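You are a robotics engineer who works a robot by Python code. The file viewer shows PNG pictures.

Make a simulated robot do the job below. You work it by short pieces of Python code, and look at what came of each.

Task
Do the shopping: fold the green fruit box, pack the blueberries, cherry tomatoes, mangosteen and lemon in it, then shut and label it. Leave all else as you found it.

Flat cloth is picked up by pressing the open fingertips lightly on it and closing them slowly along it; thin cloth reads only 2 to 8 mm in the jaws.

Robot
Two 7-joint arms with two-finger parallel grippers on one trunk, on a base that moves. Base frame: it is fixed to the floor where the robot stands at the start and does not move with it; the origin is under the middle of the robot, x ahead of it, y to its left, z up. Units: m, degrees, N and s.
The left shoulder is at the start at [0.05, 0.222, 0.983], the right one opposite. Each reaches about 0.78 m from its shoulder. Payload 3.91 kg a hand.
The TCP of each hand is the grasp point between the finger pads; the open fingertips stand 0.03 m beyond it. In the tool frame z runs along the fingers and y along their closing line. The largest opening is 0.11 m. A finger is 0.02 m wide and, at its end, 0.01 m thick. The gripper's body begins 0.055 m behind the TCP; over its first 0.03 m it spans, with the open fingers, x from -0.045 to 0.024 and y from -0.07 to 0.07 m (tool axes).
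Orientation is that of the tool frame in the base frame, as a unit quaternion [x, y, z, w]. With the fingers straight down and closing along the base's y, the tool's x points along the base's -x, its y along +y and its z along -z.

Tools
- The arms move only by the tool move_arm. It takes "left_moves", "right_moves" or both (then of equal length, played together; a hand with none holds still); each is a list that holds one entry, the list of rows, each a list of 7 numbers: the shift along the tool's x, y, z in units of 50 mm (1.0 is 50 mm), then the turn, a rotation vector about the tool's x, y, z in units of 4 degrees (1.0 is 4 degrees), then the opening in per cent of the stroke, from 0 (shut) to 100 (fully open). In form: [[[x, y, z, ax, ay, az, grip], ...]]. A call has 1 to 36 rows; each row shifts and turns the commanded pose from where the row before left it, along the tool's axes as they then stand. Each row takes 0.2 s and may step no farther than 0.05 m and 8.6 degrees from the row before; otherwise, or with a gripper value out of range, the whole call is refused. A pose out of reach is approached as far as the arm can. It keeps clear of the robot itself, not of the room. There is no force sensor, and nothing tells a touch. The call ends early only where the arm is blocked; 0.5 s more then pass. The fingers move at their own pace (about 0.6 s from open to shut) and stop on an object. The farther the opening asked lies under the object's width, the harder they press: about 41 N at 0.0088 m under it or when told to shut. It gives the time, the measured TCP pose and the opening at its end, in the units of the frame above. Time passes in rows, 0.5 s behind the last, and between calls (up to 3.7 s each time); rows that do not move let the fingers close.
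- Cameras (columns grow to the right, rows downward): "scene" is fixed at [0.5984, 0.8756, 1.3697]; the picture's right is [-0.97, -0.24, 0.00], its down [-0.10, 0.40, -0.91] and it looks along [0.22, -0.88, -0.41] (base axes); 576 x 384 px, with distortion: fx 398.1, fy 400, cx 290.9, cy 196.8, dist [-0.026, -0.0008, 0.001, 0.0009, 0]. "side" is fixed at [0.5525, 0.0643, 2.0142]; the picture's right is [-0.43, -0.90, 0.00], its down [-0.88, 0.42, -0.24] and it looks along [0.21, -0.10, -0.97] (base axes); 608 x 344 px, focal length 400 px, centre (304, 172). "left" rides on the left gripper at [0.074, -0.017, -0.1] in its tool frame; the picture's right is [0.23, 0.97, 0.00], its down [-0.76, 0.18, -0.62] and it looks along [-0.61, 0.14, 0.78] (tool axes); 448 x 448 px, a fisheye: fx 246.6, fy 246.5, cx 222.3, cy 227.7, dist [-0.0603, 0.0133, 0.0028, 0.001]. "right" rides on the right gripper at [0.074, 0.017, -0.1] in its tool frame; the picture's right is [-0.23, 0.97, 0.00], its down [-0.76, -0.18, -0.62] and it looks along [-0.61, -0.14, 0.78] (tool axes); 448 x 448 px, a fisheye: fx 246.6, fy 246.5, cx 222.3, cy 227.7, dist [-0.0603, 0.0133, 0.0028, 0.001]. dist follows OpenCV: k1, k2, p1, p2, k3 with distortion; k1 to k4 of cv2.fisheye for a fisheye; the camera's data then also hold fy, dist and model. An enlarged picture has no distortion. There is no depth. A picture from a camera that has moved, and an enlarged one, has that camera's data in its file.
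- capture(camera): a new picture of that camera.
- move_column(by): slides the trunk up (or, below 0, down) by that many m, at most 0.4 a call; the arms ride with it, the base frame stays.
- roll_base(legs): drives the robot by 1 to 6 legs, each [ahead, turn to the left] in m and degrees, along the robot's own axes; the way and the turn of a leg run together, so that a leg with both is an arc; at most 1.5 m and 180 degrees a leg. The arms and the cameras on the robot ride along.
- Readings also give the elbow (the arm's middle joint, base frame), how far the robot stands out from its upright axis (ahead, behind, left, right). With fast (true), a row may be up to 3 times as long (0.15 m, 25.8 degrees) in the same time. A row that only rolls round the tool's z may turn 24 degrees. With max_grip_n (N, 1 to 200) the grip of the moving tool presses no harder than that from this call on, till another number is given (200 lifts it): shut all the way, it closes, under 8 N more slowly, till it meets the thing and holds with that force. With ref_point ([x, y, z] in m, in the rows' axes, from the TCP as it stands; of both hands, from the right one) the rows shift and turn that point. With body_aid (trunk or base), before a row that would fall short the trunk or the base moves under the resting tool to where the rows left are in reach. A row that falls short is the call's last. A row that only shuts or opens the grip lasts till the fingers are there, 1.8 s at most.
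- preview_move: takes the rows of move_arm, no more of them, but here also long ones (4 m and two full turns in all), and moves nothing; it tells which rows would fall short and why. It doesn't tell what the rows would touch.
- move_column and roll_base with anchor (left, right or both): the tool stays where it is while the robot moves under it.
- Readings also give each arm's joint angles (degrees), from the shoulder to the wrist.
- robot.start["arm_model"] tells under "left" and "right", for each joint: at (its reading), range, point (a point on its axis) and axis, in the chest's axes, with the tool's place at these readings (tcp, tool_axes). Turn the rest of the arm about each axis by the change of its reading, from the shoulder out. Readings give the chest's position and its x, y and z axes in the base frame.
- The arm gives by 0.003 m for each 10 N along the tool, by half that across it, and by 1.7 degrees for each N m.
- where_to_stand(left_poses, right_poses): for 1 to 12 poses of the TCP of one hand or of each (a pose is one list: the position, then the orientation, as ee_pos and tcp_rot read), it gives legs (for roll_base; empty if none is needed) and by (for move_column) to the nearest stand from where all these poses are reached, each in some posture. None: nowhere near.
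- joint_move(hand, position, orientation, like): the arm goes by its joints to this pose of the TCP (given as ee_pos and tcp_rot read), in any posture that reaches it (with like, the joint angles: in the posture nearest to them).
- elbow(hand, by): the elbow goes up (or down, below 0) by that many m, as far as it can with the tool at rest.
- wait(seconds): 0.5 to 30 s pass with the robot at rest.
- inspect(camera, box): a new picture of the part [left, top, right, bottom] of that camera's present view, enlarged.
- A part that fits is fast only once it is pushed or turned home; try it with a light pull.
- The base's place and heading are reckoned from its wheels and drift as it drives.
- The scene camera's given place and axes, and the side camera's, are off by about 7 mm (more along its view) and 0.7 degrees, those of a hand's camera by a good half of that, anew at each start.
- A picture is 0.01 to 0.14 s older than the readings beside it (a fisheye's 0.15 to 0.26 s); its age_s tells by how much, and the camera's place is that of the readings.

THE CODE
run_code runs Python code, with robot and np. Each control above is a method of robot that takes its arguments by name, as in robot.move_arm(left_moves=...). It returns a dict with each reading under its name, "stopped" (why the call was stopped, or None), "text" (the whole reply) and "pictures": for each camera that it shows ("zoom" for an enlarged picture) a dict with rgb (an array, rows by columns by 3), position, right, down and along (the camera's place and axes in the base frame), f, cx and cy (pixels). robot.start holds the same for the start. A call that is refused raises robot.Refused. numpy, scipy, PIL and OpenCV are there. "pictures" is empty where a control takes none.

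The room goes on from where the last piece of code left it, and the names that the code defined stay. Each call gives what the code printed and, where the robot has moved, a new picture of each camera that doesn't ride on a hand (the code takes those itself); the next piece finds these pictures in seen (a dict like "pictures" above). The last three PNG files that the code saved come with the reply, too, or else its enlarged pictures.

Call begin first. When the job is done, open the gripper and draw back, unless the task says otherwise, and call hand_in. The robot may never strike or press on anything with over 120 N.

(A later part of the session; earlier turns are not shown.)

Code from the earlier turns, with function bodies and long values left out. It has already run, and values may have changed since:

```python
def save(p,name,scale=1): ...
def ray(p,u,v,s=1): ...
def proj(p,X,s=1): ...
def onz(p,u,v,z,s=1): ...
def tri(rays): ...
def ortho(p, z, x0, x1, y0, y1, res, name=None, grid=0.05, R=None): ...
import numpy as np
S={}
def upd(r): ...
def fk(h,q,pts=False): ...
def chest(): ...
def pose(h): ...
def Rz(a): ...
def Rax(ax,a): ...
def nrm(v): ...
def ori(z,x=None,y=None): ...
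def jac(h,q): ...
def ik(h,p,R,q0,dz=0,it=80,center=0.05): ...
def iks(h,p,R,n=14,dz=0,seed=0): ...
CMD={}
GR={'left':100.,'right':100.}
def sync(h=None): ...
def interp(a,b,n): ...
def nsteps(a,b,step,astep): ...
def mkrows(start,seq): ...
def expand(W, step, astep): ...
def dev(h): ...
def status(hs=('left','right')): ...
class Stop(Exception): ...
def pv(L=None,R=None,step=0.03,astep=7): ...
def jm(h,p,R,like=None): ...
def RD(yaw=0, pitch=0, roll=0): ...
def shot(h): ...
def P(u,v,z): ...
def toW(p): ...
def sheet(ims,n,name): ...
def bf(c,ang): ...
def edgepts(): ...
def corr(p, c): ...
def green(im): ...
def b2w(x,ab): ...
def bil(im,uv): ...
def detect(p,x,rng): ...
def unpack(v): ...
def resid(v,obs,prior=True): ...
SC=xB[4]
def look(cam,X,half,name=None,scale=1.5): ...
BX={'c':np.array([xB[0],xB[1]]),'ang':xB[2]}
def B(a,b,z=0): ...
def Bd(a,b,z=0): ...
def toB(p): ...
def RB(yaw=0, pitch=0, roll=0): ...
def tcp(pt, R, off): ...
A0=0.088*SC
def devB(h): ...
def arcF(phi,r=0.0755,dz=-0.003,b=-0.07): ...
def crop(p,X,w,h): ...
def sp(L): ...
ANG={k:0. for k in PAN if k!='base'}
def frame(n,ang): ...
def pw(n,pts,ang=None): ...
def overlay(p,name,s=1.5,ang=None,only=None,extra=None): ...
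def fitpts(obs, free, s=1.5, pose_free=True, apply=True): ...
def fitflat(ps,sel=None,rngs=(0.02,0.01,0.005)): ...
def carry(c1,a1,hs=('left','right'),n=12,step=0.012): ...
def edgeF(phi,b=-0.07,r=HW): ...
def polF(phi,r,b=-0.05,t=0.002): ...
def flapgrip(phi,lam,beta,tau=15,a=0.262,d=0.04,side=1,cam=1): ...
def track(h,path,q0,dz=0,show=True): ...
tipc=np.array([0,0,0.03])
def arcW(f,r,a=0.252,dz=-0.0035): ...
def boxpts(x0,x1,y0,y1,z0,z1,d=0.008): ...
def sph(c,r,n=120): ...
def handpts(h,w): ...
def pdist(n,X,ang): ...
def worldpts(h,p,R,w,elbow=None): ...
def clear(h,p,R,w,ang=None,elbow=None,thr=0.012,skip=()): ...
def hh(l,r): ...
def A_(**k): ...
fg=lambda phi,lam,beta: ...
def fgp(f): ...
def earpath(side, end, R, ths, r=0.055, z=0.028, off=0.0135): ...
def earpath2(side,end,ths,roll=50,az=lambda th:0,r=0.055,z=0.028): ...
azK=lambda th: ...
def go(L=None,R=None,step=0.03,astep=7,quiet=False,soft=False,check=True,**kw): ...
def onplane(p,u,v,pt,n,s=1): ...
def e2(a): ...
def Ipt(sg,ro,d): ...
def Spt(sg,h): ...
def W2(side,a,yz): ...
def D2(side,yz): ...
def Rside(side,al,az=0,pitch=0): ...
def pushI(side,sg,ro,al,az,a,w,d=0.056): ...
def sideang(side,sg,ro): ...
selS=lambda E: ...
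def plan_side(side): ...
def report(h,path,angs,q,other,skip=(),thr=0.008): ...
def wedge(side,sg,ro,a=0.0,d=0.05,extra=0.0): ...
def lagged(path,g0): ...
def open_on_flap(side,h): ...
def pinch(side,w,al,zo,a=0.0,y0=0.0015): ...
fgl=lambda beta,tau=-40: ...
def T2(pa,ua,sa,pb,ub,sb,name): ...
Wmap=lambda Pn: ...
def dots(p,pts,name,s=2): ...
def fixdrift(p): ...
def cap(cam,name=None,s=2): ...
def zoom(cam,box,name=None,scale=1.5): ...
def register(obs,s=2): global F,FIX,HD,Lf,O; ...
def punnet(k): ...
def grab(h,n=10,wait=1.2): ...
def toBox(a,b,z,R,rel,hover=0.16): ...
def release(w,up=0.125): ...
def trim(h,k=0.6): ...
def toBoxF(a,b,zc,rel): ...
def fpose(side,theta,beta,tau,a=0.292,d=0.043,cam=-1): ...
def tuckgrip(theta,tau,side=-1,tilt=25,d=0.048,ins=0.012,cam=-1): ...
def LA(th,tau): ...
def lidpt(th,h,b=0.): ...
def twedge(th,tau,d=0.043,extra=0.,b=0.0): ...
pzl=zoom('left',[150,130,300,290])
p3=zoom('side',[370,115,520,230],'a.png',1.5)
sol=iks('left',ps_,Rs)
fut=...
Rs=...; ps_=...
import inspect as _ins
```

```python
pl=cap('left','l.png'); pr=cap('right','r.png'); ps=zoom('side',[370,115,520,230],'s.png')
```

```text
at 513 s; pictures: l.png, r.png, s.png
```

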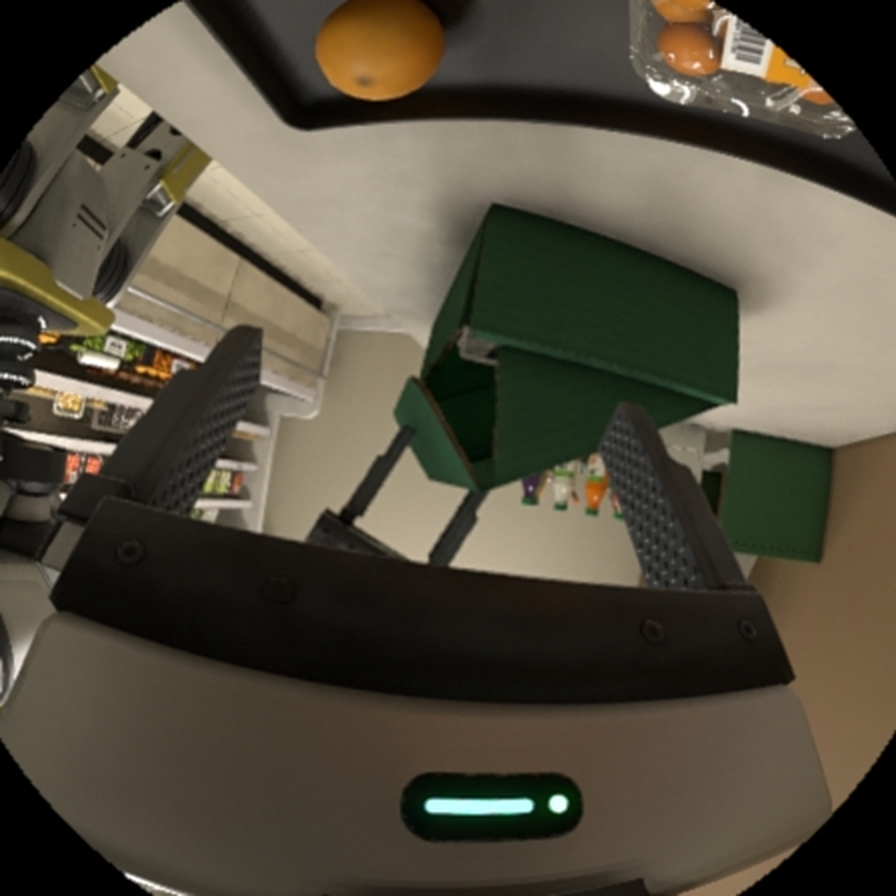

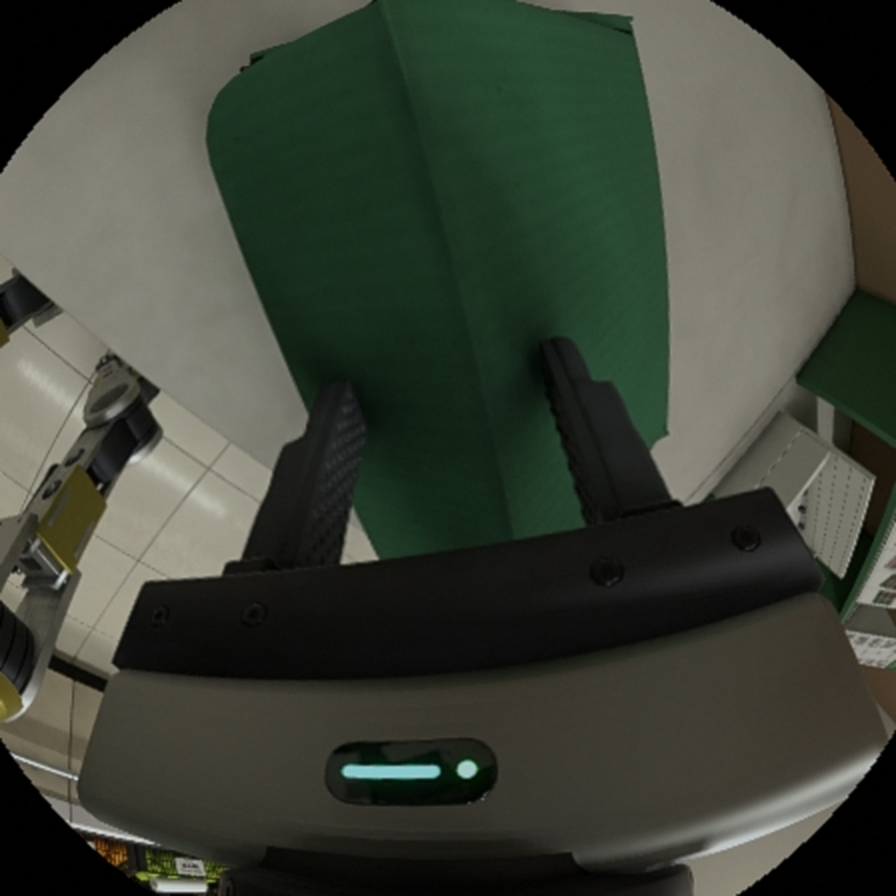

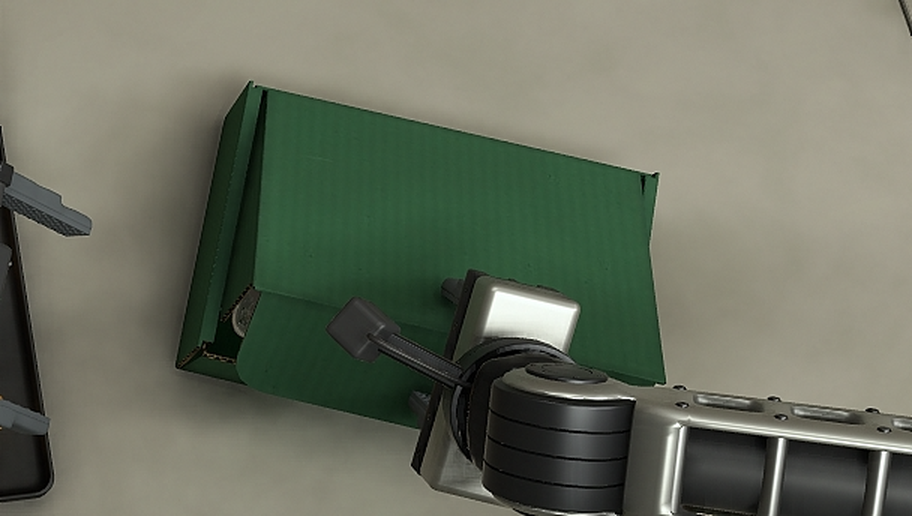

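```python
pL,RL=CMD['left']
print(np.round(toB(pL),3), np.round([[RL[:,i]@Bd(1,0),RL[:,i]@Bd(0,1),RL[2,i]] for i in range(3)],2))
Rs=RB(180,0,-25); ps_=tcp(B(A0+0.0175,0.003,0.05),Rs,tipc)
g=0.075/0.0011
path=[(B(-0.06,0.24,0.19),RB(-100,0,-45),g),(B(0.03,0.20,0.19),RB(-135,0,-35),g),(B(0.11,0.12,0.16),RB(-170,0,-28),g),(ps_+Bd(0.015,0.03)+[0,0,0.05],Rs,g),(ps_+Bd(0.012,0.0),Rs,g),(ps_,Rs,g)]
q=report('left',path,[LA(29,77)]*len(path),np.array(S['left_joints']) if 'left_joints' in S else np.array([20,70,-21,106,-61,75,108.]),None,thr=0.02)
print([k for k in S.keys()])
```

```text
[-0.105  0.242  0.145] [[ 0.01  0.64 -0.77]
 [ 1.   -0.01 -0.  ]
 [-0.01 -0.77 -0.64]]
[-0.06  0.24  0.19] w0.075 [ 45  66 -36  98 -65  83 106]  [] (0.143, 'fing', 'cam')
[0.03 0.2  0.19] w0.075 [ 68  47 -54  79 -78  89  74]  [] (0.138, 'body', 'cam')
[0.11 0.12 0.16] w0.075 [ 79  25 -68  50 -83  85  34]  [] (0.122, 'arm', 'cam')
[0.119 0.046 0.127] w0.075 [ 81  12 -76  39 -83  79  26]  ['fing-K 18', 'fing-lid 18'] (0.058, 'arm', 'cam')
[0.116 0.016 0.077] w0.075 [ 77   6 -79  32 -82  73  23]  ['fing-K 13', 'fing-lid 14', 'body-lid 15'] (0.028, 'arm', 'cam')
[0.104 0.016 0.077] w0.075 [ 77  10 -82  41 -81  72  28]  ['fing-K 1', 'fing-lid 2', 'body-K 20', 'body-lid 9'] (0.038, 'arm', 'cam')
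['stopped', 'time', 'left_ee_pos', 'left_tcp_rot', 'left_gripper_width', 'left_joint angles', 'left_elbow', 'right_ee_pos', 'right_tcp_rot', 'right_gripper_width', 'right_joint angles', 'right_elbow', 'trunk travel left (down, up)', 'robot x, y, heading', 'stands out', 'chest position', 'chest axes', "left joints allow a turn about the tool's z of", "right joints allow a turn about the tool's z of", 'last', 'left hand out of reach, approached as far as the arm can', 'stopped in leg 1']
at 513 s; pictures: none, as the robot has not moved
```

```python
qL,e,m,PjL=ik('left',ps_,Rs,q,center=0.02)
Lh=(ps_,Rs,0.075,PjL[3])
qR=np.array(S['right_joint angles'],float)
for b_ in (-0.005,-0.02):
  qq=qR.copy()
  for th,ta,d in [(29,77,0.045),(29,90,0.045),(29,106,0.045),(24,106,0.045),(18,104,0.045)]:
    p,R,g=twedge(th,ta,d,0.0,b_); qq,e,m,Pj=ik('right',p,R,qq,center=0.02)
    tip=pw('T',[[0.4135*SC,0,0]],LA(th,ta))[0]
    print(b_,th,ta,np.round(toB(p),3),'w%.3f'%(g*.0011),np.round(qq).astype(int),'%.4f'%e,hh(Lh,(p,R,g*.0011,Pj[3])),'tip',np.round(toB(tip),3), clear('right',p,R,g*.0011,LA(th,ta),Pj[3],thr=0.012,skip=('T','lid')))
```

```text
-0.005 29 77 [-0.06  -0.005  0.164] w0.074 [ 103   10 -104   95  -87   76   -8] 0.0000 (0.026, 'arm', 'cam') tip [-0.108 -0.     0.106] ['fing-lid -0', 'fing-T -0']
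-0.005 29 90 [-0.059 -0.005  0.16 ] w0.068 [ 103   11 -104   99  -96   75   -2] 0.0000 (0.03, 'arm', 'cam') tip [-0.095  0.     0.096] ['fing-lid -0', 'fing-T -0']
-0.005 29 106 [-0.058 -0.005  0.156] w0.059 [ 103   11 -106  104 -106   75    5] 0.0000 (0.037, 'arm', 'cam') tip [-0.076 -0.     0.089] ['fing-lid -0', 'fing-T -0']
-0.005 24 106 [-0.064 -0.005  0.143] w0.059 [ 101   11 -108  108 -114   76   12] 0.0000 (0.044, 'arm', 'cam') tip [-0.076  0.     0.075] ['fing-lid -0', 'fing-T 0']
-0.005 18 104 [-0.07  -0.005  0.127] w0.060 [  99    9 -111  111 -123   77   19] 0.0000 (0.055, 'arm', 'cam') tip [-0.077 -0.     0.058] ['fing-F 3', 'fing-lid -0', 'fing-T -0']
-0.02 29 77 [-0.06  -0.02   0.164] w0.074 [ 103   13 -104   97  -88   76   -9] 0.0000 (0.039, 'arm', 'cam') tip [-0.108 -0.     0.106] ['fing-lid -0', 'fing-T -0']
-0.02 29 90 [-0.059 -0.02   0.16 ] w0.068 [ 103   14 -104  101  -96   75   -3] 0.0000 (0.043, 'arm', 'cam') tip [-0.095  0.     0.096] ['fing-lid -0', 'fing-T -0']
-0.02 29 106 [-0.058 -0.02   0.156] w0.059 [ 102   14 -106  106 -107   75    5] 0.0000 (0.05, 'arm', 'cam') tip [-0.076 -0.     0.089] ['fing-lid -0', 'fing-T -0']
-0.02 24 106 [-0.064 -0.02   0.143] w0.059 [ 101   14 -108  110 -115   76   11] 0.0000 (0.057, 'arm', 'cam') tip [-0.076  0.     0.075] ['fing-lid -0', 'fing-T -0']
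-0.02 18 104 [-0.07  -0.02   0.127] w0.060 [  99   13 -110  114 -124   78   18] 0.0000 (0.067, 'arm', 'cam') tip [-0.077 -0.     0.058] ['fing-F 3', 'fing-lid -0', 'fing-T -0']
at 513 s; pictures: none, as the robot has not moved
```

```python
go(L=path[:4]); trim('left')
go(L=[(ps_+Bd(0.012,0.0),Rs,path[0][2])],step=0.015)
status()
pl=cap('left'); overlay(pl,'l.png'); ps=zoom('side',[370,100,530,230]); overlay(ps,'s.png'); 
pc=look('scene',B(0,0,0.06),0.2); overlay(pc,'c.png')
```

```text
left p [ 0.7489 -0.4181  0.9798] dev mm [-0.4  0.6 -0.4] deg [ 0.1 -0.   0.3] w 0.0748 q [  74    9  -54   40 -103   86   26]
left p [ 0.7276 -0.4405  0.9299] dev mm [-0.2 -0.6 -0.3] deg [-0.1 -0.  -0.1] w 0.0748 q [  71    3  -56   32 -104   80   22]
left p [ 0.7276 -0.4405  0.9299] dev mm [-0.2 -0.6 -0.3] deg [-0.1 -0.  -0.1] w 0.0748 q [  71    3  -56   32 -104   80   22]
right p [ 0.5673 -0.3254  1.0135] dev mm [-0.7  0.3  0.1] deg [ 0.   0.1 -0. ] w 0.0575 q [ 108    8 -110  107 -101   72   10]
at 518 s; pictures: scene, side, l.png, s.png, c.png
```

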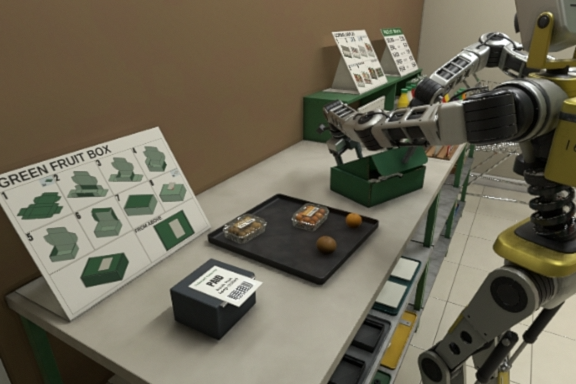

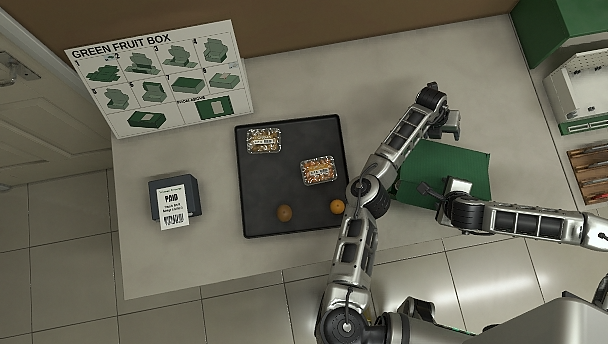

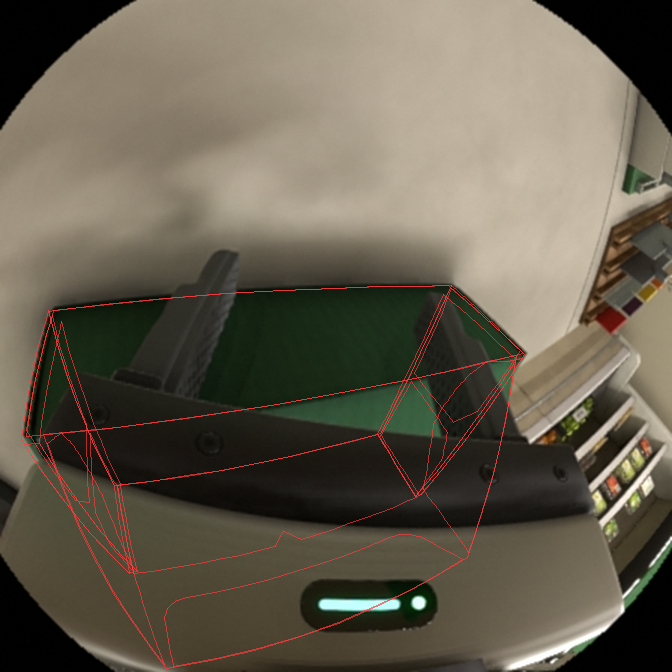

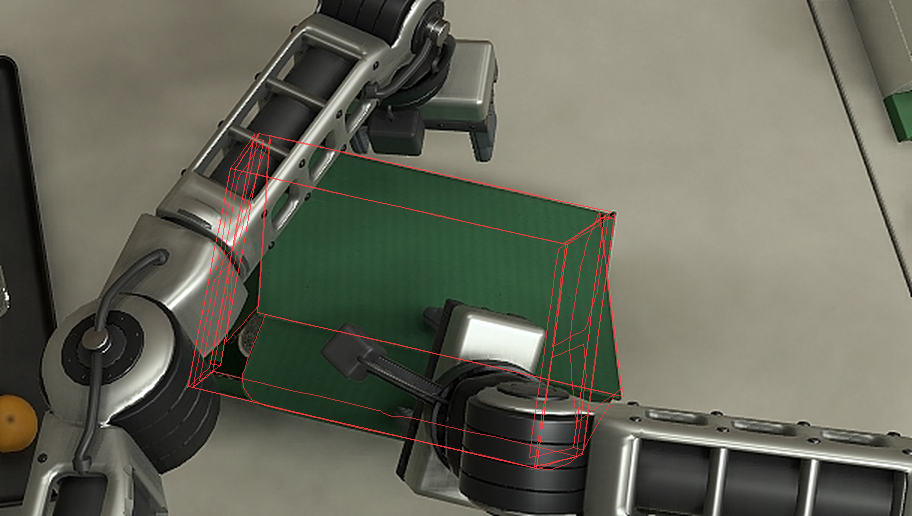

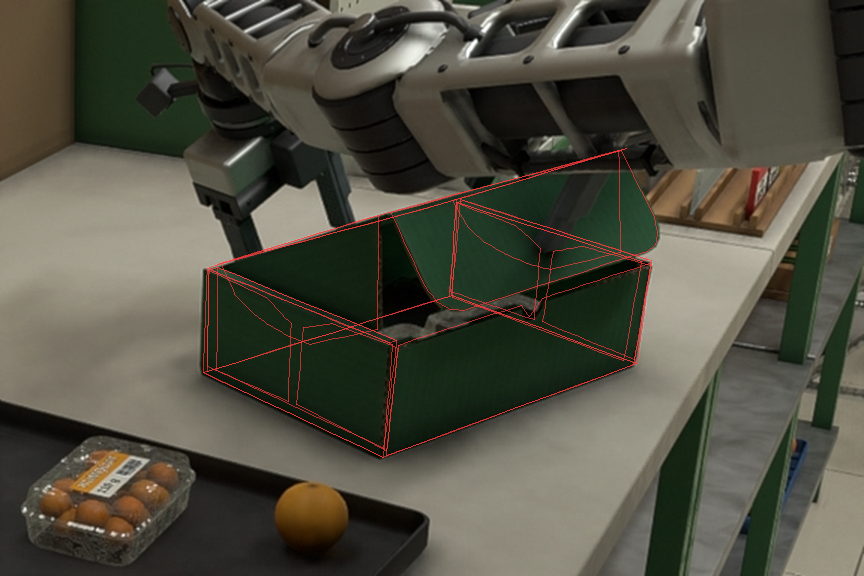

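```python
print('elbow',np.round(toB(np.array(S['left_elbow'])),3))
go(L=[(ps_,Rs,path[0][2])],step=0.006); trim('left')
print(clear('left',*CMD['left'],0.075,LA(30,77),np.array(S['left_elbow']),thr=0.04))
p,R,g=twedge(27,77,0.045,0.008,-0.015)
pR,RR=CMD['right']
print(np.round(toB(pR),3),np.round(toB(p),3),g*.0011, np.degrees(np.arccos((np.trace(RR.T@R)-1)/2)))
def tips(h='right',cmd=False):
    p,R=CMD[h] if cmd else pose(h); w=S[h+'_gripper_width']
    return [np.round(toB(p+R@np.array([0,s*w/2,0.03])),4) for s in (1,-1)]
print(tips())
for th in (27,29): print(th,'apex',np.round(toB(lidpt(th,0.169)),3),[np.round(toB(x),3) for x in (pw('lid',[[0.3395*SC-.045,0,-0.003]],LA(th,77))[0],pw('T',[[0.3395*SC+.045,0,-0.003]],LA(th,77))[0])])
```

```text
elbow [-0.152  0.201  0.26 ]
left p [ 0.7181 -0.4331  0.9299] dev mm [-0.5 -0.9 -0.3] deg [ 0.  -0.2 -0. ] w 0.0748 q [  69    7  -57   42 -104   81   28]
['fing-table 33', 'fing-base 31', 'fing-K 2', 'fing-lid 2', 'fing-WL 40', 'body-K 19', 'body-lid 8', 'body-eKL 40', 'body-PL 33', 'body-IL 33', 'body-WL 25']
[-0.08   0.002  0.16 ] [-0.063 -0.015  0.159] 0.08216982193654292 11.521549132256542
[array([-0.0425,  0.0012,  0.144 ]), array([-0.0955,  0.0019,  0.1217])]
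27 apex [-0.061 -0.     0.158] [array([-0.021, -0.   ,  0.137]), array([-0.093, -0.   ,  0.122])]
29 apex [-0.058 -0.     0.163] [array([-0.019,  0.   ,  0.141]), array([-0.092, -0.   ,  0.129])]
at 519 s; pictures: scene, side
```

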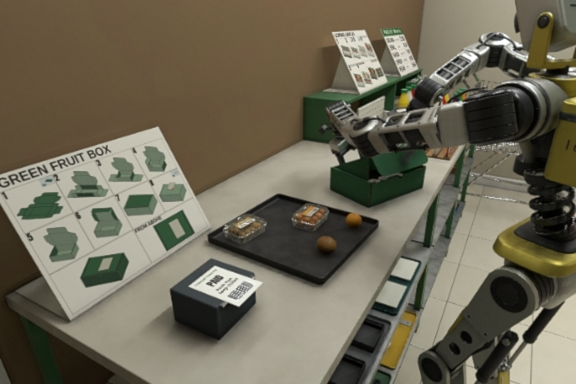

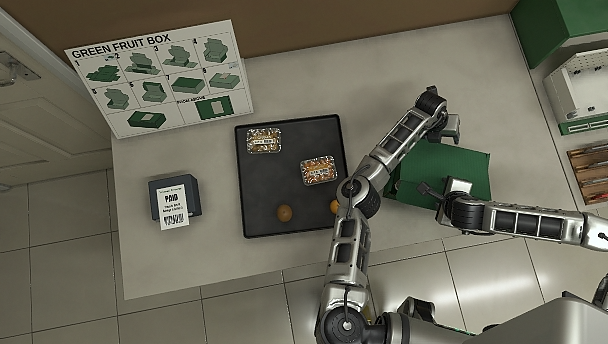

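```python
Lh=(*CMD['left'],0.075,np.array(S['left_elbow']))
bb=-0.008
p,R,g=twedge(28,75,0.047,0.003,bb)
qq,e,m,Pj=ik('right',p,R,np.array(S['right_joint angles'],float),center=0.02)
print(hh(Lh,(p,R,g*.0011,Pj[3])), hh(Lh,(*CMD['right'],0.057,np.array(S['right_elbow']))), GR)
pR,RR=CMD['right']
go(R=[(pR,RR,0.062/.0011),(p,R,g)],step=0.004,astep=2,max_grip_n=20)
robot.wait(seconds=0.5); trim('right'); print(tips())
pr=cap('right'); overlay(pr,'r.png',only=['lid','T','F']); 
pc=look('scene',B(0,0,0.08),0.15); overlay(pc,'c.png',only=['lid','T','F','SL','WL'])
```

```text
(0.023, 'arm', 'cam') (0.027, 'arm', 'cam') {'left': 68.18181818181817, 'right': 51.40718641032722}
right p [ 0.5764 -0.3458  1.0142] dev mm [ 0.4 -0.6 -0.1] deg [ 0.2  0.2 -0.3] w 0.0814 q [ 104   11 -106   95  -86   74   -8]
[array([-0.0157, -0.0084,  0.1381]), array([-0.096 , -0.0081,  0.1251])]
at 522 s; pictures: scene, side, r.png, c.png
```

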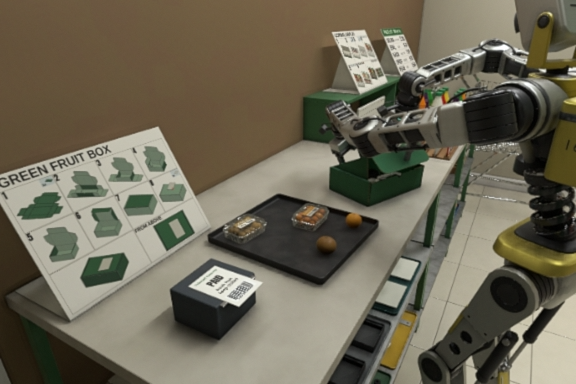

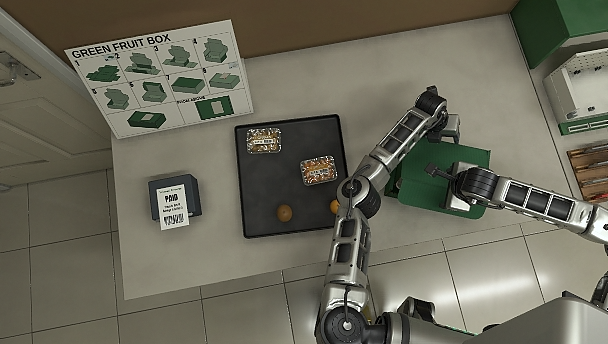

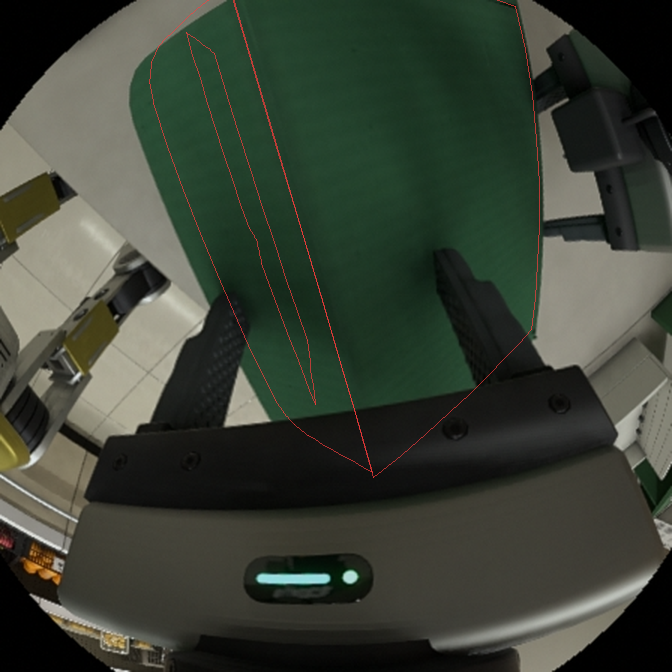

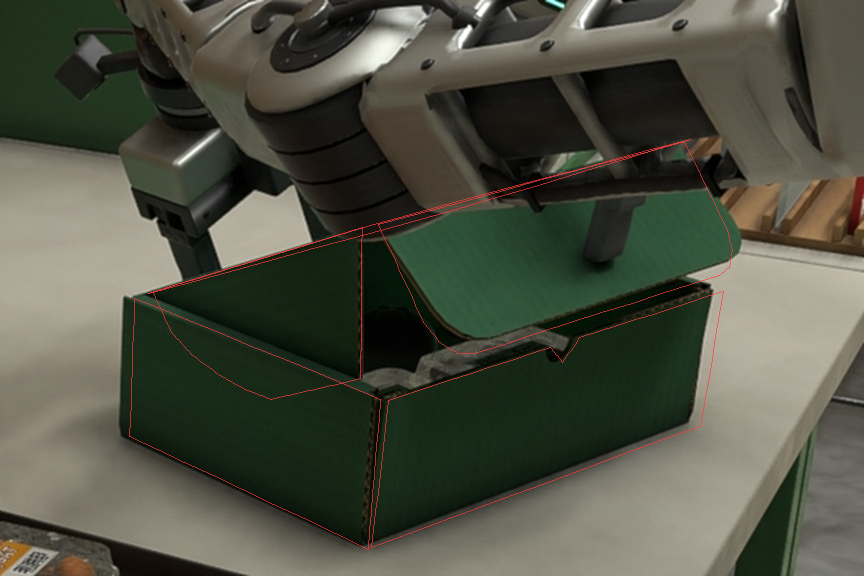

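```python
pc=look('scene',B(0,0,0.08),0.15,'c.png'); ps=zoom('side',[370,110,520,230],'s.png'); pl=cap('left','l.png',1.5)
```

```text
at 522 s; pictures: c.png, s.png, l.png
```

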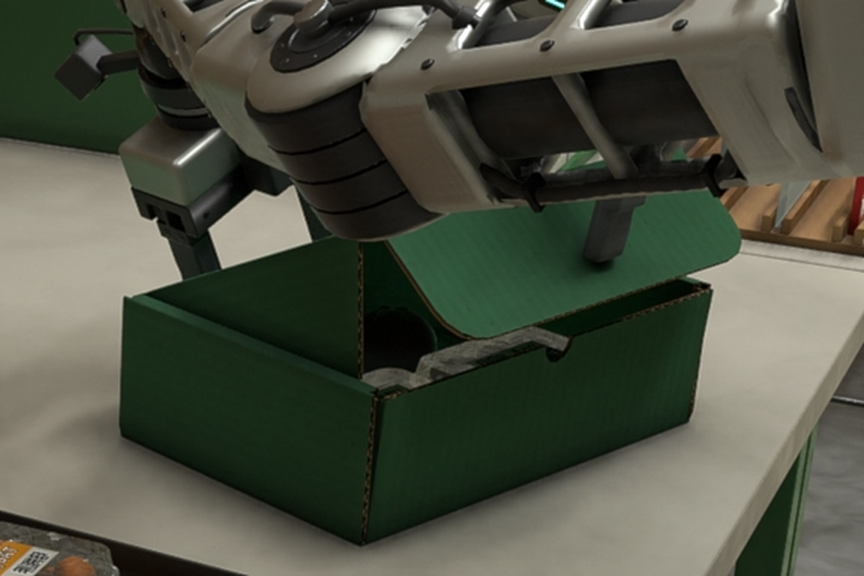

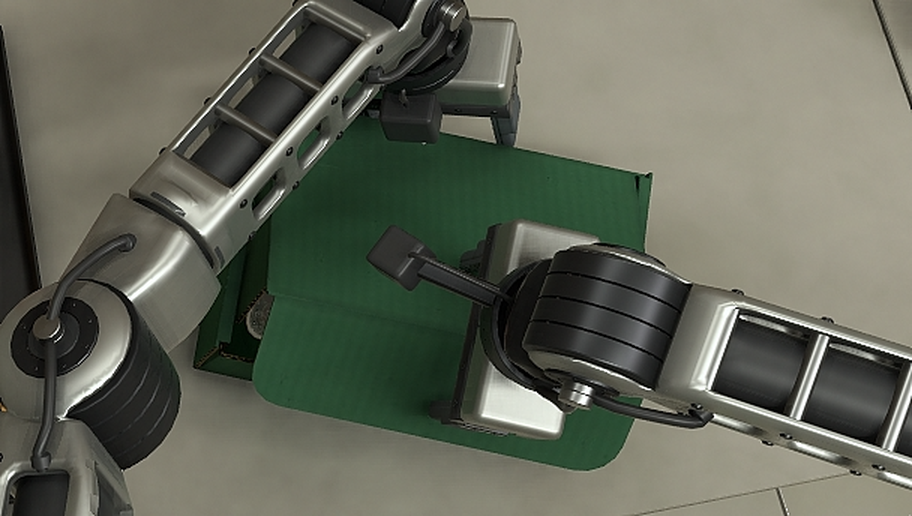

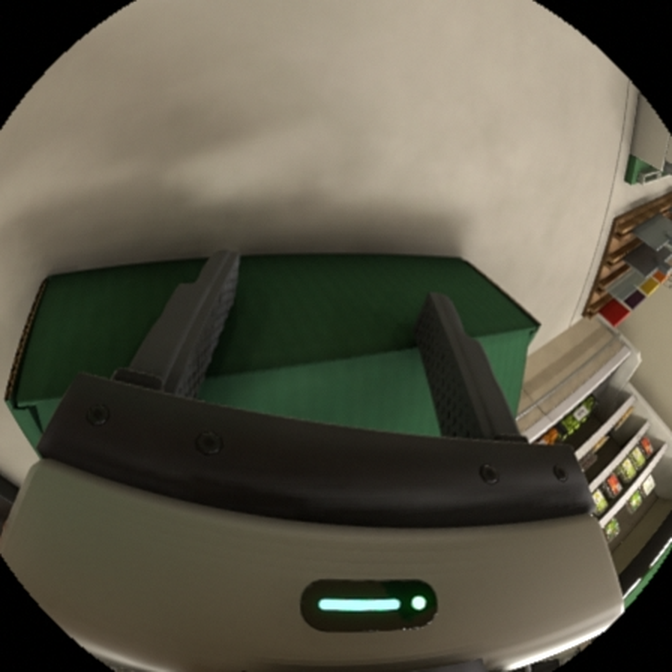

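```python
old=dict(BX); oc=BX['c'].copy()
obs=[(pc,'base',(-.088,.131),(362,545)),(pc,'base',(.088,.131),(121,434)),(pc,'base',(-.088,-.131),(688,421)),
(pl,'base',(.088,.131),(47,277)),(pl,'base',(.088,-.131),(461,258)),(ps,'SR',(.0885,-.2105),(651,174)),(ps,'base',(-.088,.131),(193,366)),(ps,'lid',(.34,.12),(272,294))]
print(fitpts(obs,['lid'])); print(BX,ANG['lid'],'shift',np.round([(BX['c']-oc)@Bd(1,0)[:2],(BX['c']-oc)@Bd(0,1)[:2]],4))
ANG['T']=62
overlay(pc,'c.png',only=['lid','T','F','SL','WL']); overlay(ps,'s.png',only=['lid','T','F','SL','WL','K']); print(tips(),tips('left'))
```

```text
res [ 0.7 -3.   2.2 -1.7  3.4 -4.  -5.1 -0.6  0.8 -0.9  1.4  0.5  1.2  1.9 -4.9 -2.3]
centre [0.4878 0.103  0.853 ] ang rel -22.83 {'lid': np.float64(66.4)}
None
{'c': array([ 0.6338, -0.3854]), 'ang': np.float64(-38.6127355150022)} 66.36151171571993 shift [ 0.0088 -0.0023]
[array([-0.0246, -0.0058,  0.1381]), array([-0.1049, -0.0042,  0.1251])] [array([ 0.0948, -0.0316,  0.0654]), array([0.096 , 0.0361, 0.0337])]
at 522 s; pictures: c.png, s.png
```

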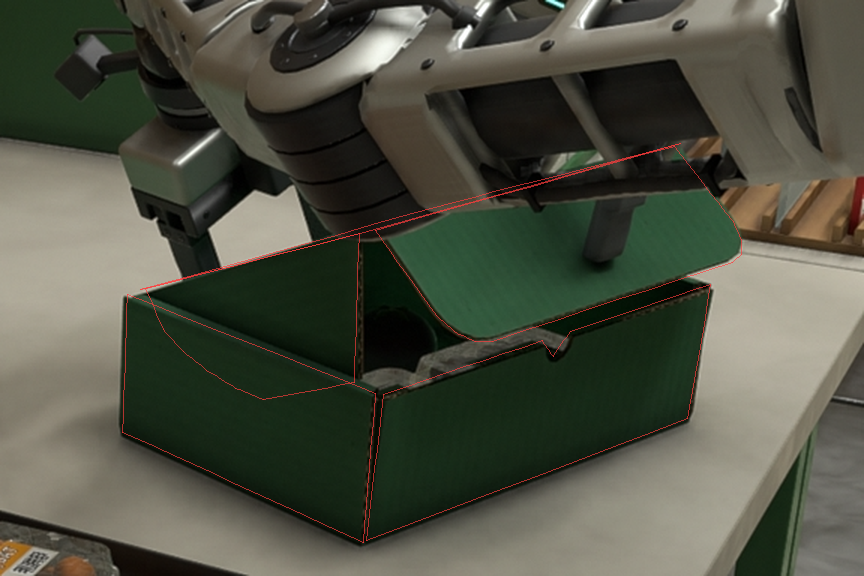

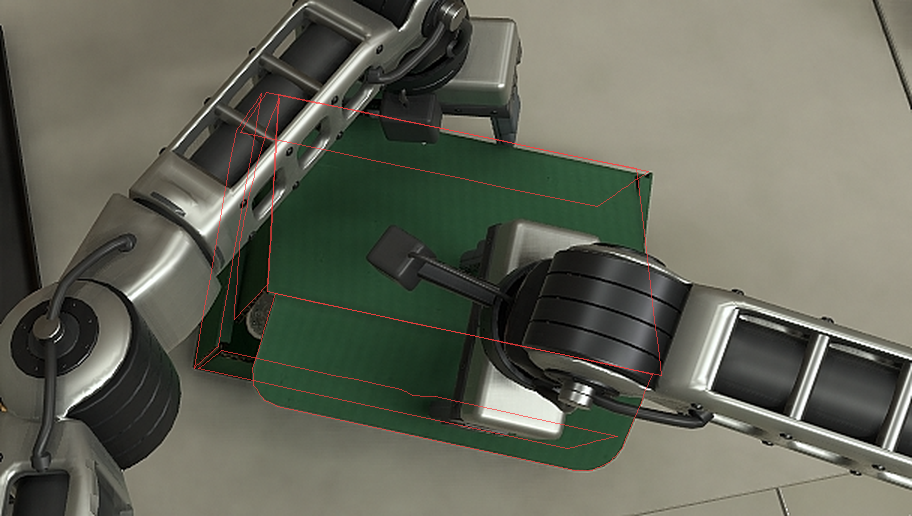

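```python
def wedge2(th,tau,d,gap=0.002,w=0.0814,b=-0.008):
    ang=LA(th,tau); Ct=pw('T',[[0.3395*SC+d,b,-0.003]],ang)[0]
    es=np.linspace(0.01,0.15,600); Cs=pw('lid',[[0.3395*SC-e,b,-0.003-gap] for e in es],ang)
    Cl=Cs[np.argmin(abs(np.linalg.norm(Cs-Ct,axis=1)-w)+(es<0.02))]
    y=(Cl-Ct)/np.linalg.norm(Cl-Ct); x=Bd(0,1); R=np.stack([x,y,np.cross(x,y)],1)
    return tcp(Ct+y*w/2,R,tipc),R,None
Lh=(*CMD['left'],0.075,np.array(S['left_elbow'])); qq=np.array(S['right_joint angles'],float)
seq=[(25,64,0.048,0.005),(26.5,72,0.049,0.005),(28.5,82,0.05,0.004),(31,92,0.05,0.003),(32,100,0.05,0.002),(32,107,0.05,0.001)]
for s_ in seq:
    p,R,_=wedge2(*s_,b=-0.01); qq,e,m,Pj=ik('right',p,R,qq,center=0.02)
    print(s_,np.round(toB(p),3),'tilt %.0f'%np.degrees(np.arcsin(R[:,2]@Bd(1,0))),np.round(toB(p+R@[0,-.0407,.03]),4),np.round(qq).astype(int),'%.4f'%e,hh(Lh,(p,R,.081,Pj[3])))
```

```text
(25, 64, 0.048, 0.005) [-0.071 -0.01   0.16 ] tilt 13 [-0.1039 -0.01    0.1217] [ 103   12 -105   99  -92   75   -6] 0.0000 (0.029, 'arm', 'cam')
(26.5, 72, 0.049, 0.005) [-0.068 -0.01   0.16 ] tilt 15 [-0.0993 -0.01    0.1208] [ 102   13 -104  100  -95   76   -5] 0.0000 (0.029, 'arm', 'cam')
(28.5, 82, 0.05, 0.004) [-0.061 -0.01   0.16 ] tilt 15 [-0.0922 -0.01    0.1204] [ 101   13 -103   98  -96   76   -6] 0.0000 (0.027, 'arm', 'cam')
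(31, 92, 0.05, 0.003) [-0.05  -0.01   0.161] tilt 13 [-0.0833 -0.01    0.123 ] [ 100   12 -102   94  -93   77  -10] 0.0000 (0.021, 'arm', 'cam')
(32, 100, 0.05, 0.002) [-0.042 -0.01   0.159] tilt 10 [-0.0764 -0.01    0.1225] [  99   11 -101   90  -91   78  -14] 0.0000 (0.016, 'arm', 'cam')
(32, 107, 0.05, 0.001) [-0.035 -0.01   0.156] tilt 8 [-0.0707 -0.01    0.1202] [  98   11 -101   86  -90   79  -17] 0.0000 (0.012, 'arm', 'cam')
at 522 s; pictures: none, as the robot has not moved
```

```python
bb=-0.024
p0,R0,_=wedge2(25.5,60,0.048,0.005,b=bb)
go(R=[(p0,R0,None)],step=0.006,astep=3,quiet=True)
go(R=[wedge2(*s_,b=bb) for s_ in seq[:4]],step=0.003,astep=2)
print(tips(),tips('left')); status()
ANG.update(LA(31,92))
pr=cap('right'); overlay(pr,'r.png',only=['lid','T']); 
pc=look('scene',B(0,0,0.08),0.15); overlay(pc,'c.png',only=['lid','T','F','SL','WL'])
```

```text
right p [ 0.5792 -0.3724  1.0138] dev mm [-0.5  0.5 -0.3] deg [ 0.2 -0.2  0.2] w 0.0819 q [ 105   14 -108   96  -89   72  -11]
[array([-0.0042, -0.0237,  0.1405]), array([-0.0842, -0.0238,  0.1226])] [array([ 0.095 , -0.0319,  0.0651]), array([0.0961, 0.0359, 0.0335])]
left p [ 0.7177 -0.4336  0.9295] dev mm [-0.6 -0.8 -0.5] deg [-0.1 -0.   0.1] w 0.0748 q [  69    7  -57   41 -104   80   28]
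right p [ 0.5792 -0.3724  1.0138] dev mm [-0.5  0.5 -0.3] deg [ 0.2 -0.2  0.2] w 0.0819 q [ 105   14 -108   96  -89   72  -11]
at 525 s; pictures: scene, side, r.png, c.png
```

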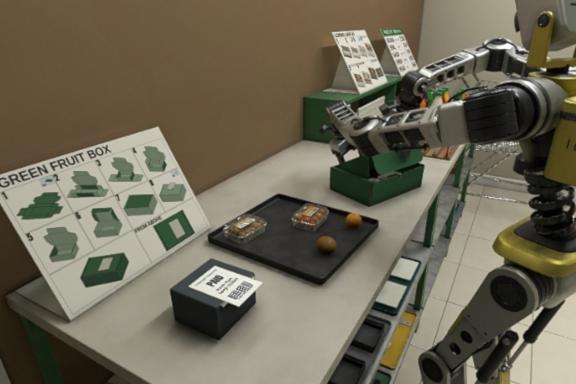

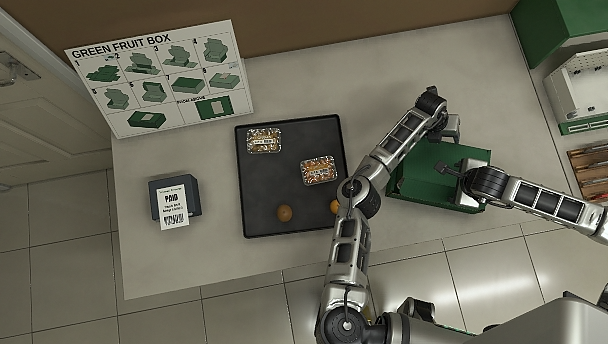

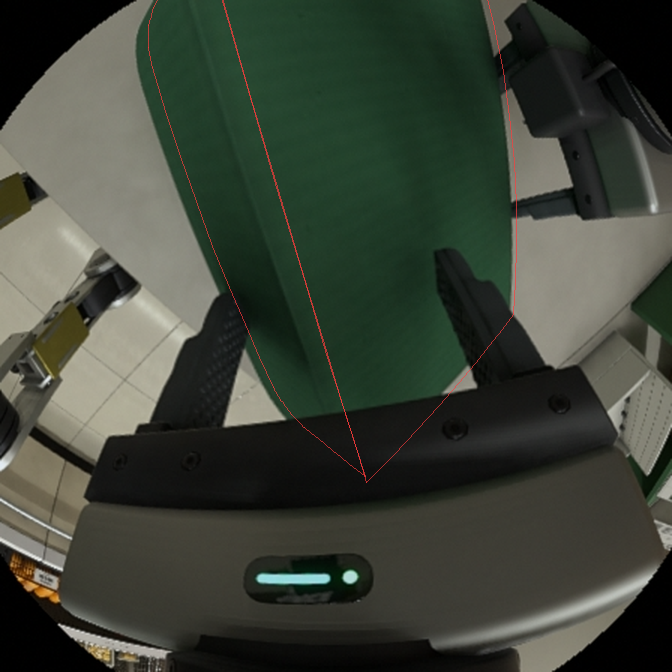

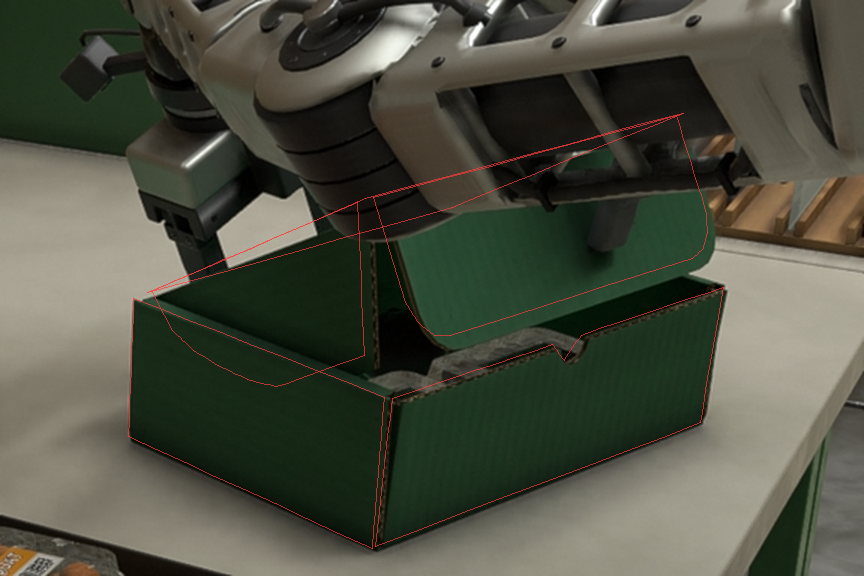

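```python
go(R=[wedge2(32,98,0.05,0.002,b=bb),wedge2(32,103,0.05,0.001,b=bb)],step=0.003,astep=2)
print(tips(),tips('left'))
ANG.update(LA(28,103))
pr=cap('right'); overlay(pr,'r.png',only=['lid','T','F']); 
pc=look('scene',B(-0.05,0.04,0.09),0.10); overlay(pc,'c.png',only=['lid','T','F','SL','WL'])
ps=look('side',B(-0.05,0.0,0.09),0.10); overlay(ps,'s.png',only=['lid','T','F'])
```

```text
right p [ 0.587  -0.3782  1.0107] dev mm [-1.8  1.9  0.3] deg [-0.1  0.3  0.4] w 0.0819 q [ 103   12 -107   90  -85   74  -17]
[array([ 0.004 , -0.0234,  0.1343]), array([-0.0769, -0.0241,  0.1218])] [array([ 0.0957, -0.031 ,  0.066 ]), array([0.0967, 0.0368, 0.0344])]
at 527 s; pictures: scene, side, r.png, c.png, s.png
```

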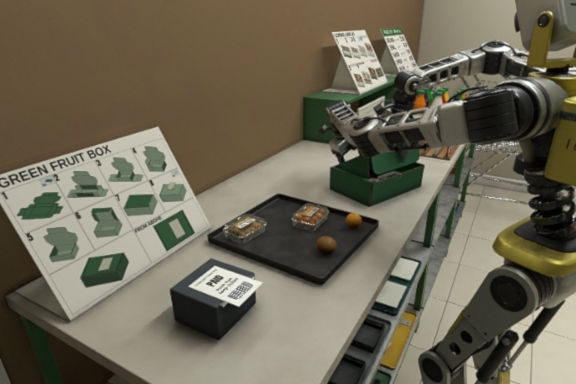

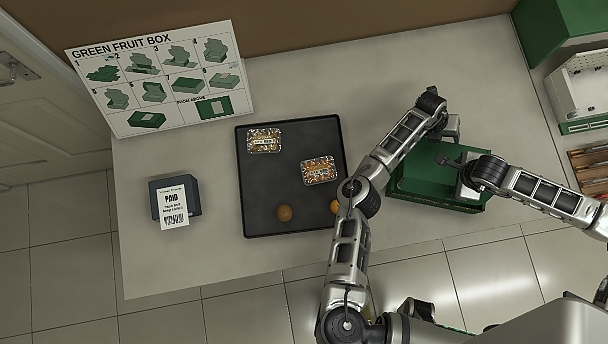

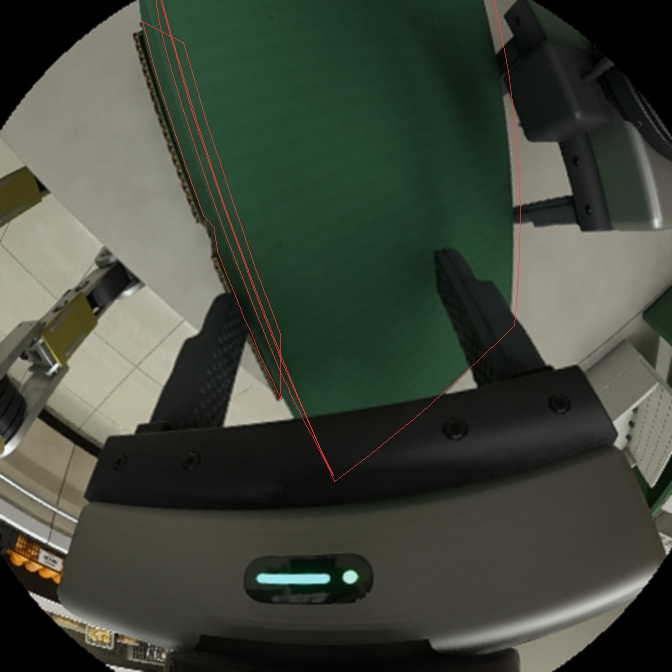

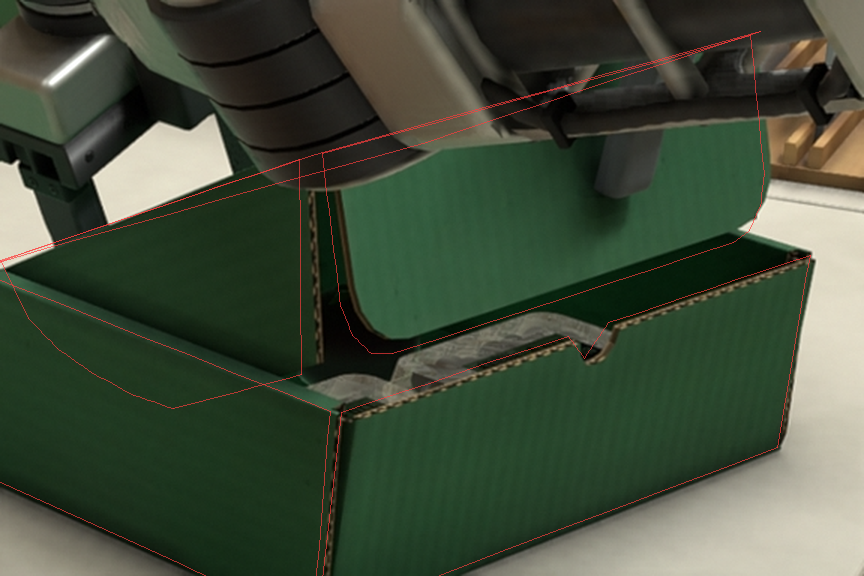

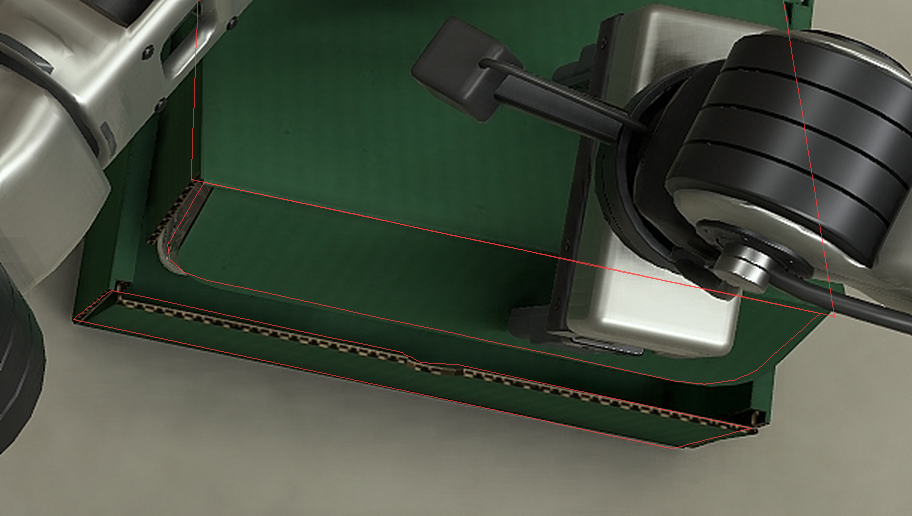

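```python
robot.wait(seconds=0.5); status()
pc=look('scene',B(-0.05,0.04,0.09),0.10,'c.png'); ps=look('side',B(-0.05,0.0,0.09),0.10,'s.png')
obs=[(pc,'T',(.4135,.093),(405,337)),(ps,'T',(.4135,.093),(208,281)),(ps,'T',(.4135,-.093),(690,383)),(ps,'lid',(.34,.12),(203,182)),(ps,'base',(-.088,.131),(73,322)),(pc,'base',(-.088,-.131),(782,448))]
fitpts(obs,['lid','T'],pose_free=False)
print('theta',180-ANG['lid']-ANG['K'],'tau',ANG['T'], 'tip',np.round(toB(pw('T',[[0.4135*SC,0,0]],ANG)[0]),4))
for pic,uv in((ps,(120,297)),(ps,(755,431)),(ps,(300,335))): print(np.round(toB(onz(pic,np.array(uv)/1.5,0.853+0.0777)),4))
```

```text
left p [ 0.7188 -0.4333  0.9304] dev mm [ 0.5 -0.5  0.4] deg [-0.1 -0.   0.1] w 0.0748 q [  69    7  -57   41 -104   80   28]
right p [ 0.587  -0.3782  1.0107] dev mm [-1.8  1.9  0.3] deg [-0.1  0.3  0.4] w 0.0819 q [ 103   12 -107   90  -85   74  -17]
res [ -5.1   1.7   2.6   3.1  -7.7   2.5  -7.8 -11.9  -6.8  -4.3   0.1  -2.6]
centre [0.4878 0.103  0.853 ] ang rel -22.83 {'lid': np.float64(61.7), 'T': np.float64(100.4)}
theta 29.797752797848503 tau 100.41838721477994 tip [-0.0823  0.      0.0935]
Traceback (most recent call last):
  File "code116", line 6, in <module>
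    for pic,uv in((ps,(120,297)),(ps,(755,431)),(ps,(300,335))): print(np.round(toB(onz(pic,np.array(uv)/1.5,0.853+0.0777)),4))
                                                                                    ~~~^^^^^^^^^^^^^^^^^^^^^^^^^^^^^^^^^^^
TypeError: onz() missing 1 required positional argument: 'z'
at 527 s; pictures: scene, side, c.png, s.png
```

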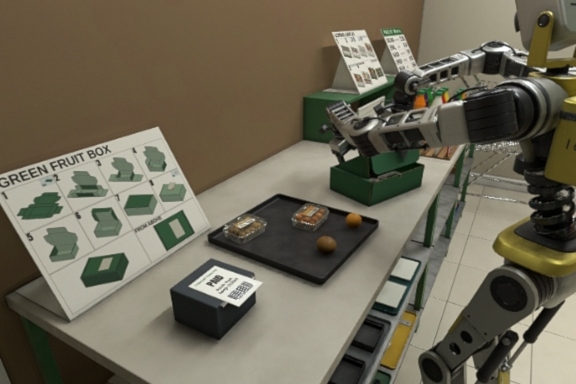

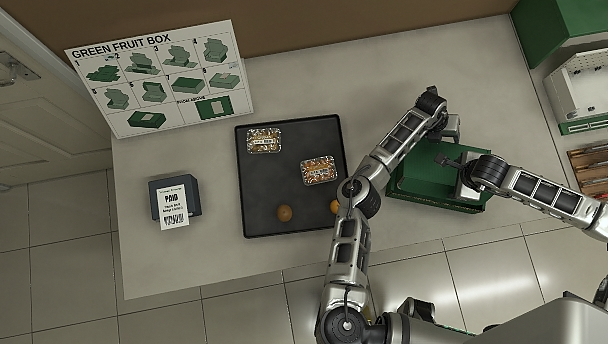

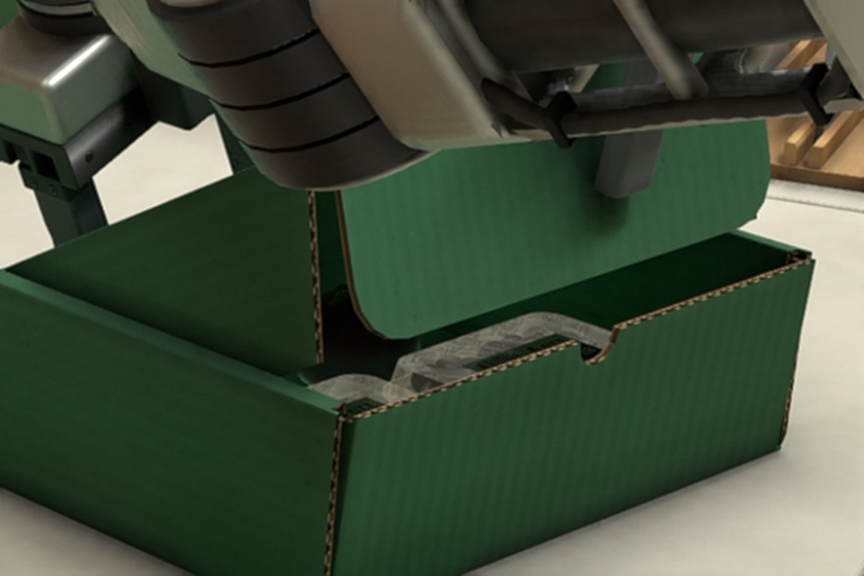

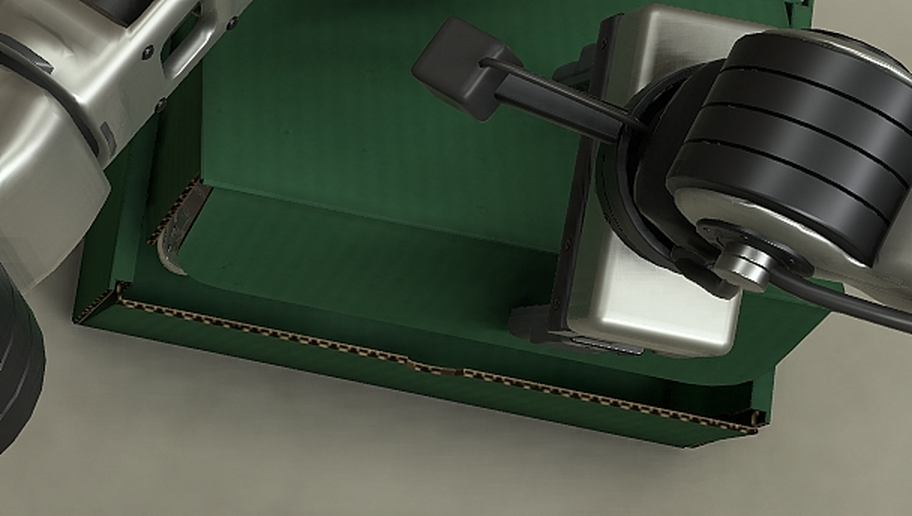

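```python
seq2=[(30,106,0.044,0.001),(27,108,0.044,0.0),(24,108,0.044,0.0)]
for s_ in seq2:
    p,R,_=wedge2(*s_,b=bb); print(s_,np.round(toB(p+R@[0,-.0407,.03]),4),np.round(toB(p+R@[0,.0407,.03]),4))
go(R=[wedge2(*s_,b=bb) for s_ in seq2],step=0.003,astep=2)
print(tips()); status(); ANG.update(LA(24,105))
pc=look('scene',B(-0.05,0.04,0.09),0.10,'c.png'); ps=look('side',B(-0.05,0.0,0.09),0.10,'s.png'); pr=cap('right','r.png',1.5)
```

```text
(30, 106, 0.044, 0.001) [-0.0714 -0.024   0.1207] [ 0.0096 -0.024   0.1283]
(27, 108, 0.044, 0.0) [-0.072  -0.024   0.1119] [ 0.0088 -0.024   0.1222]
(24, 108, 0.044, 0.0) [-0.0735 -0.024   0.1035] [ 0.0066 -0.024   0.1179]
right p [ 0.5872 -0.3788  0.9934] dev mm [-1.3  1.1  0.2] deg [ 0.1  0.1 -0.1] w 0.0817 q [ 102   12 -108   91  -88   72  -14]
[array([ 0.0049, -0.024 ,  0.118 ]), array([-0.0755, -0.0239,  0.1037])]
left p [ 0.7187 -0.4333  0.9304] dev mm [ 0.4 -0.5  0.4] deg [-0.1 -0.   0.1] w 0.0746 q [  69    7  -57   41 -104   80   28]
right p [ 0.5872 -0.3788  0.9934] dev mm [-1.3  1.1  0.2] deg [ 0.1  0.1 -0.1] w 0.0817 q [ 102   12 -108   91  -88   72  -14]
at 529 s; pictures: scene, side, c.png, s.png, r.png
```

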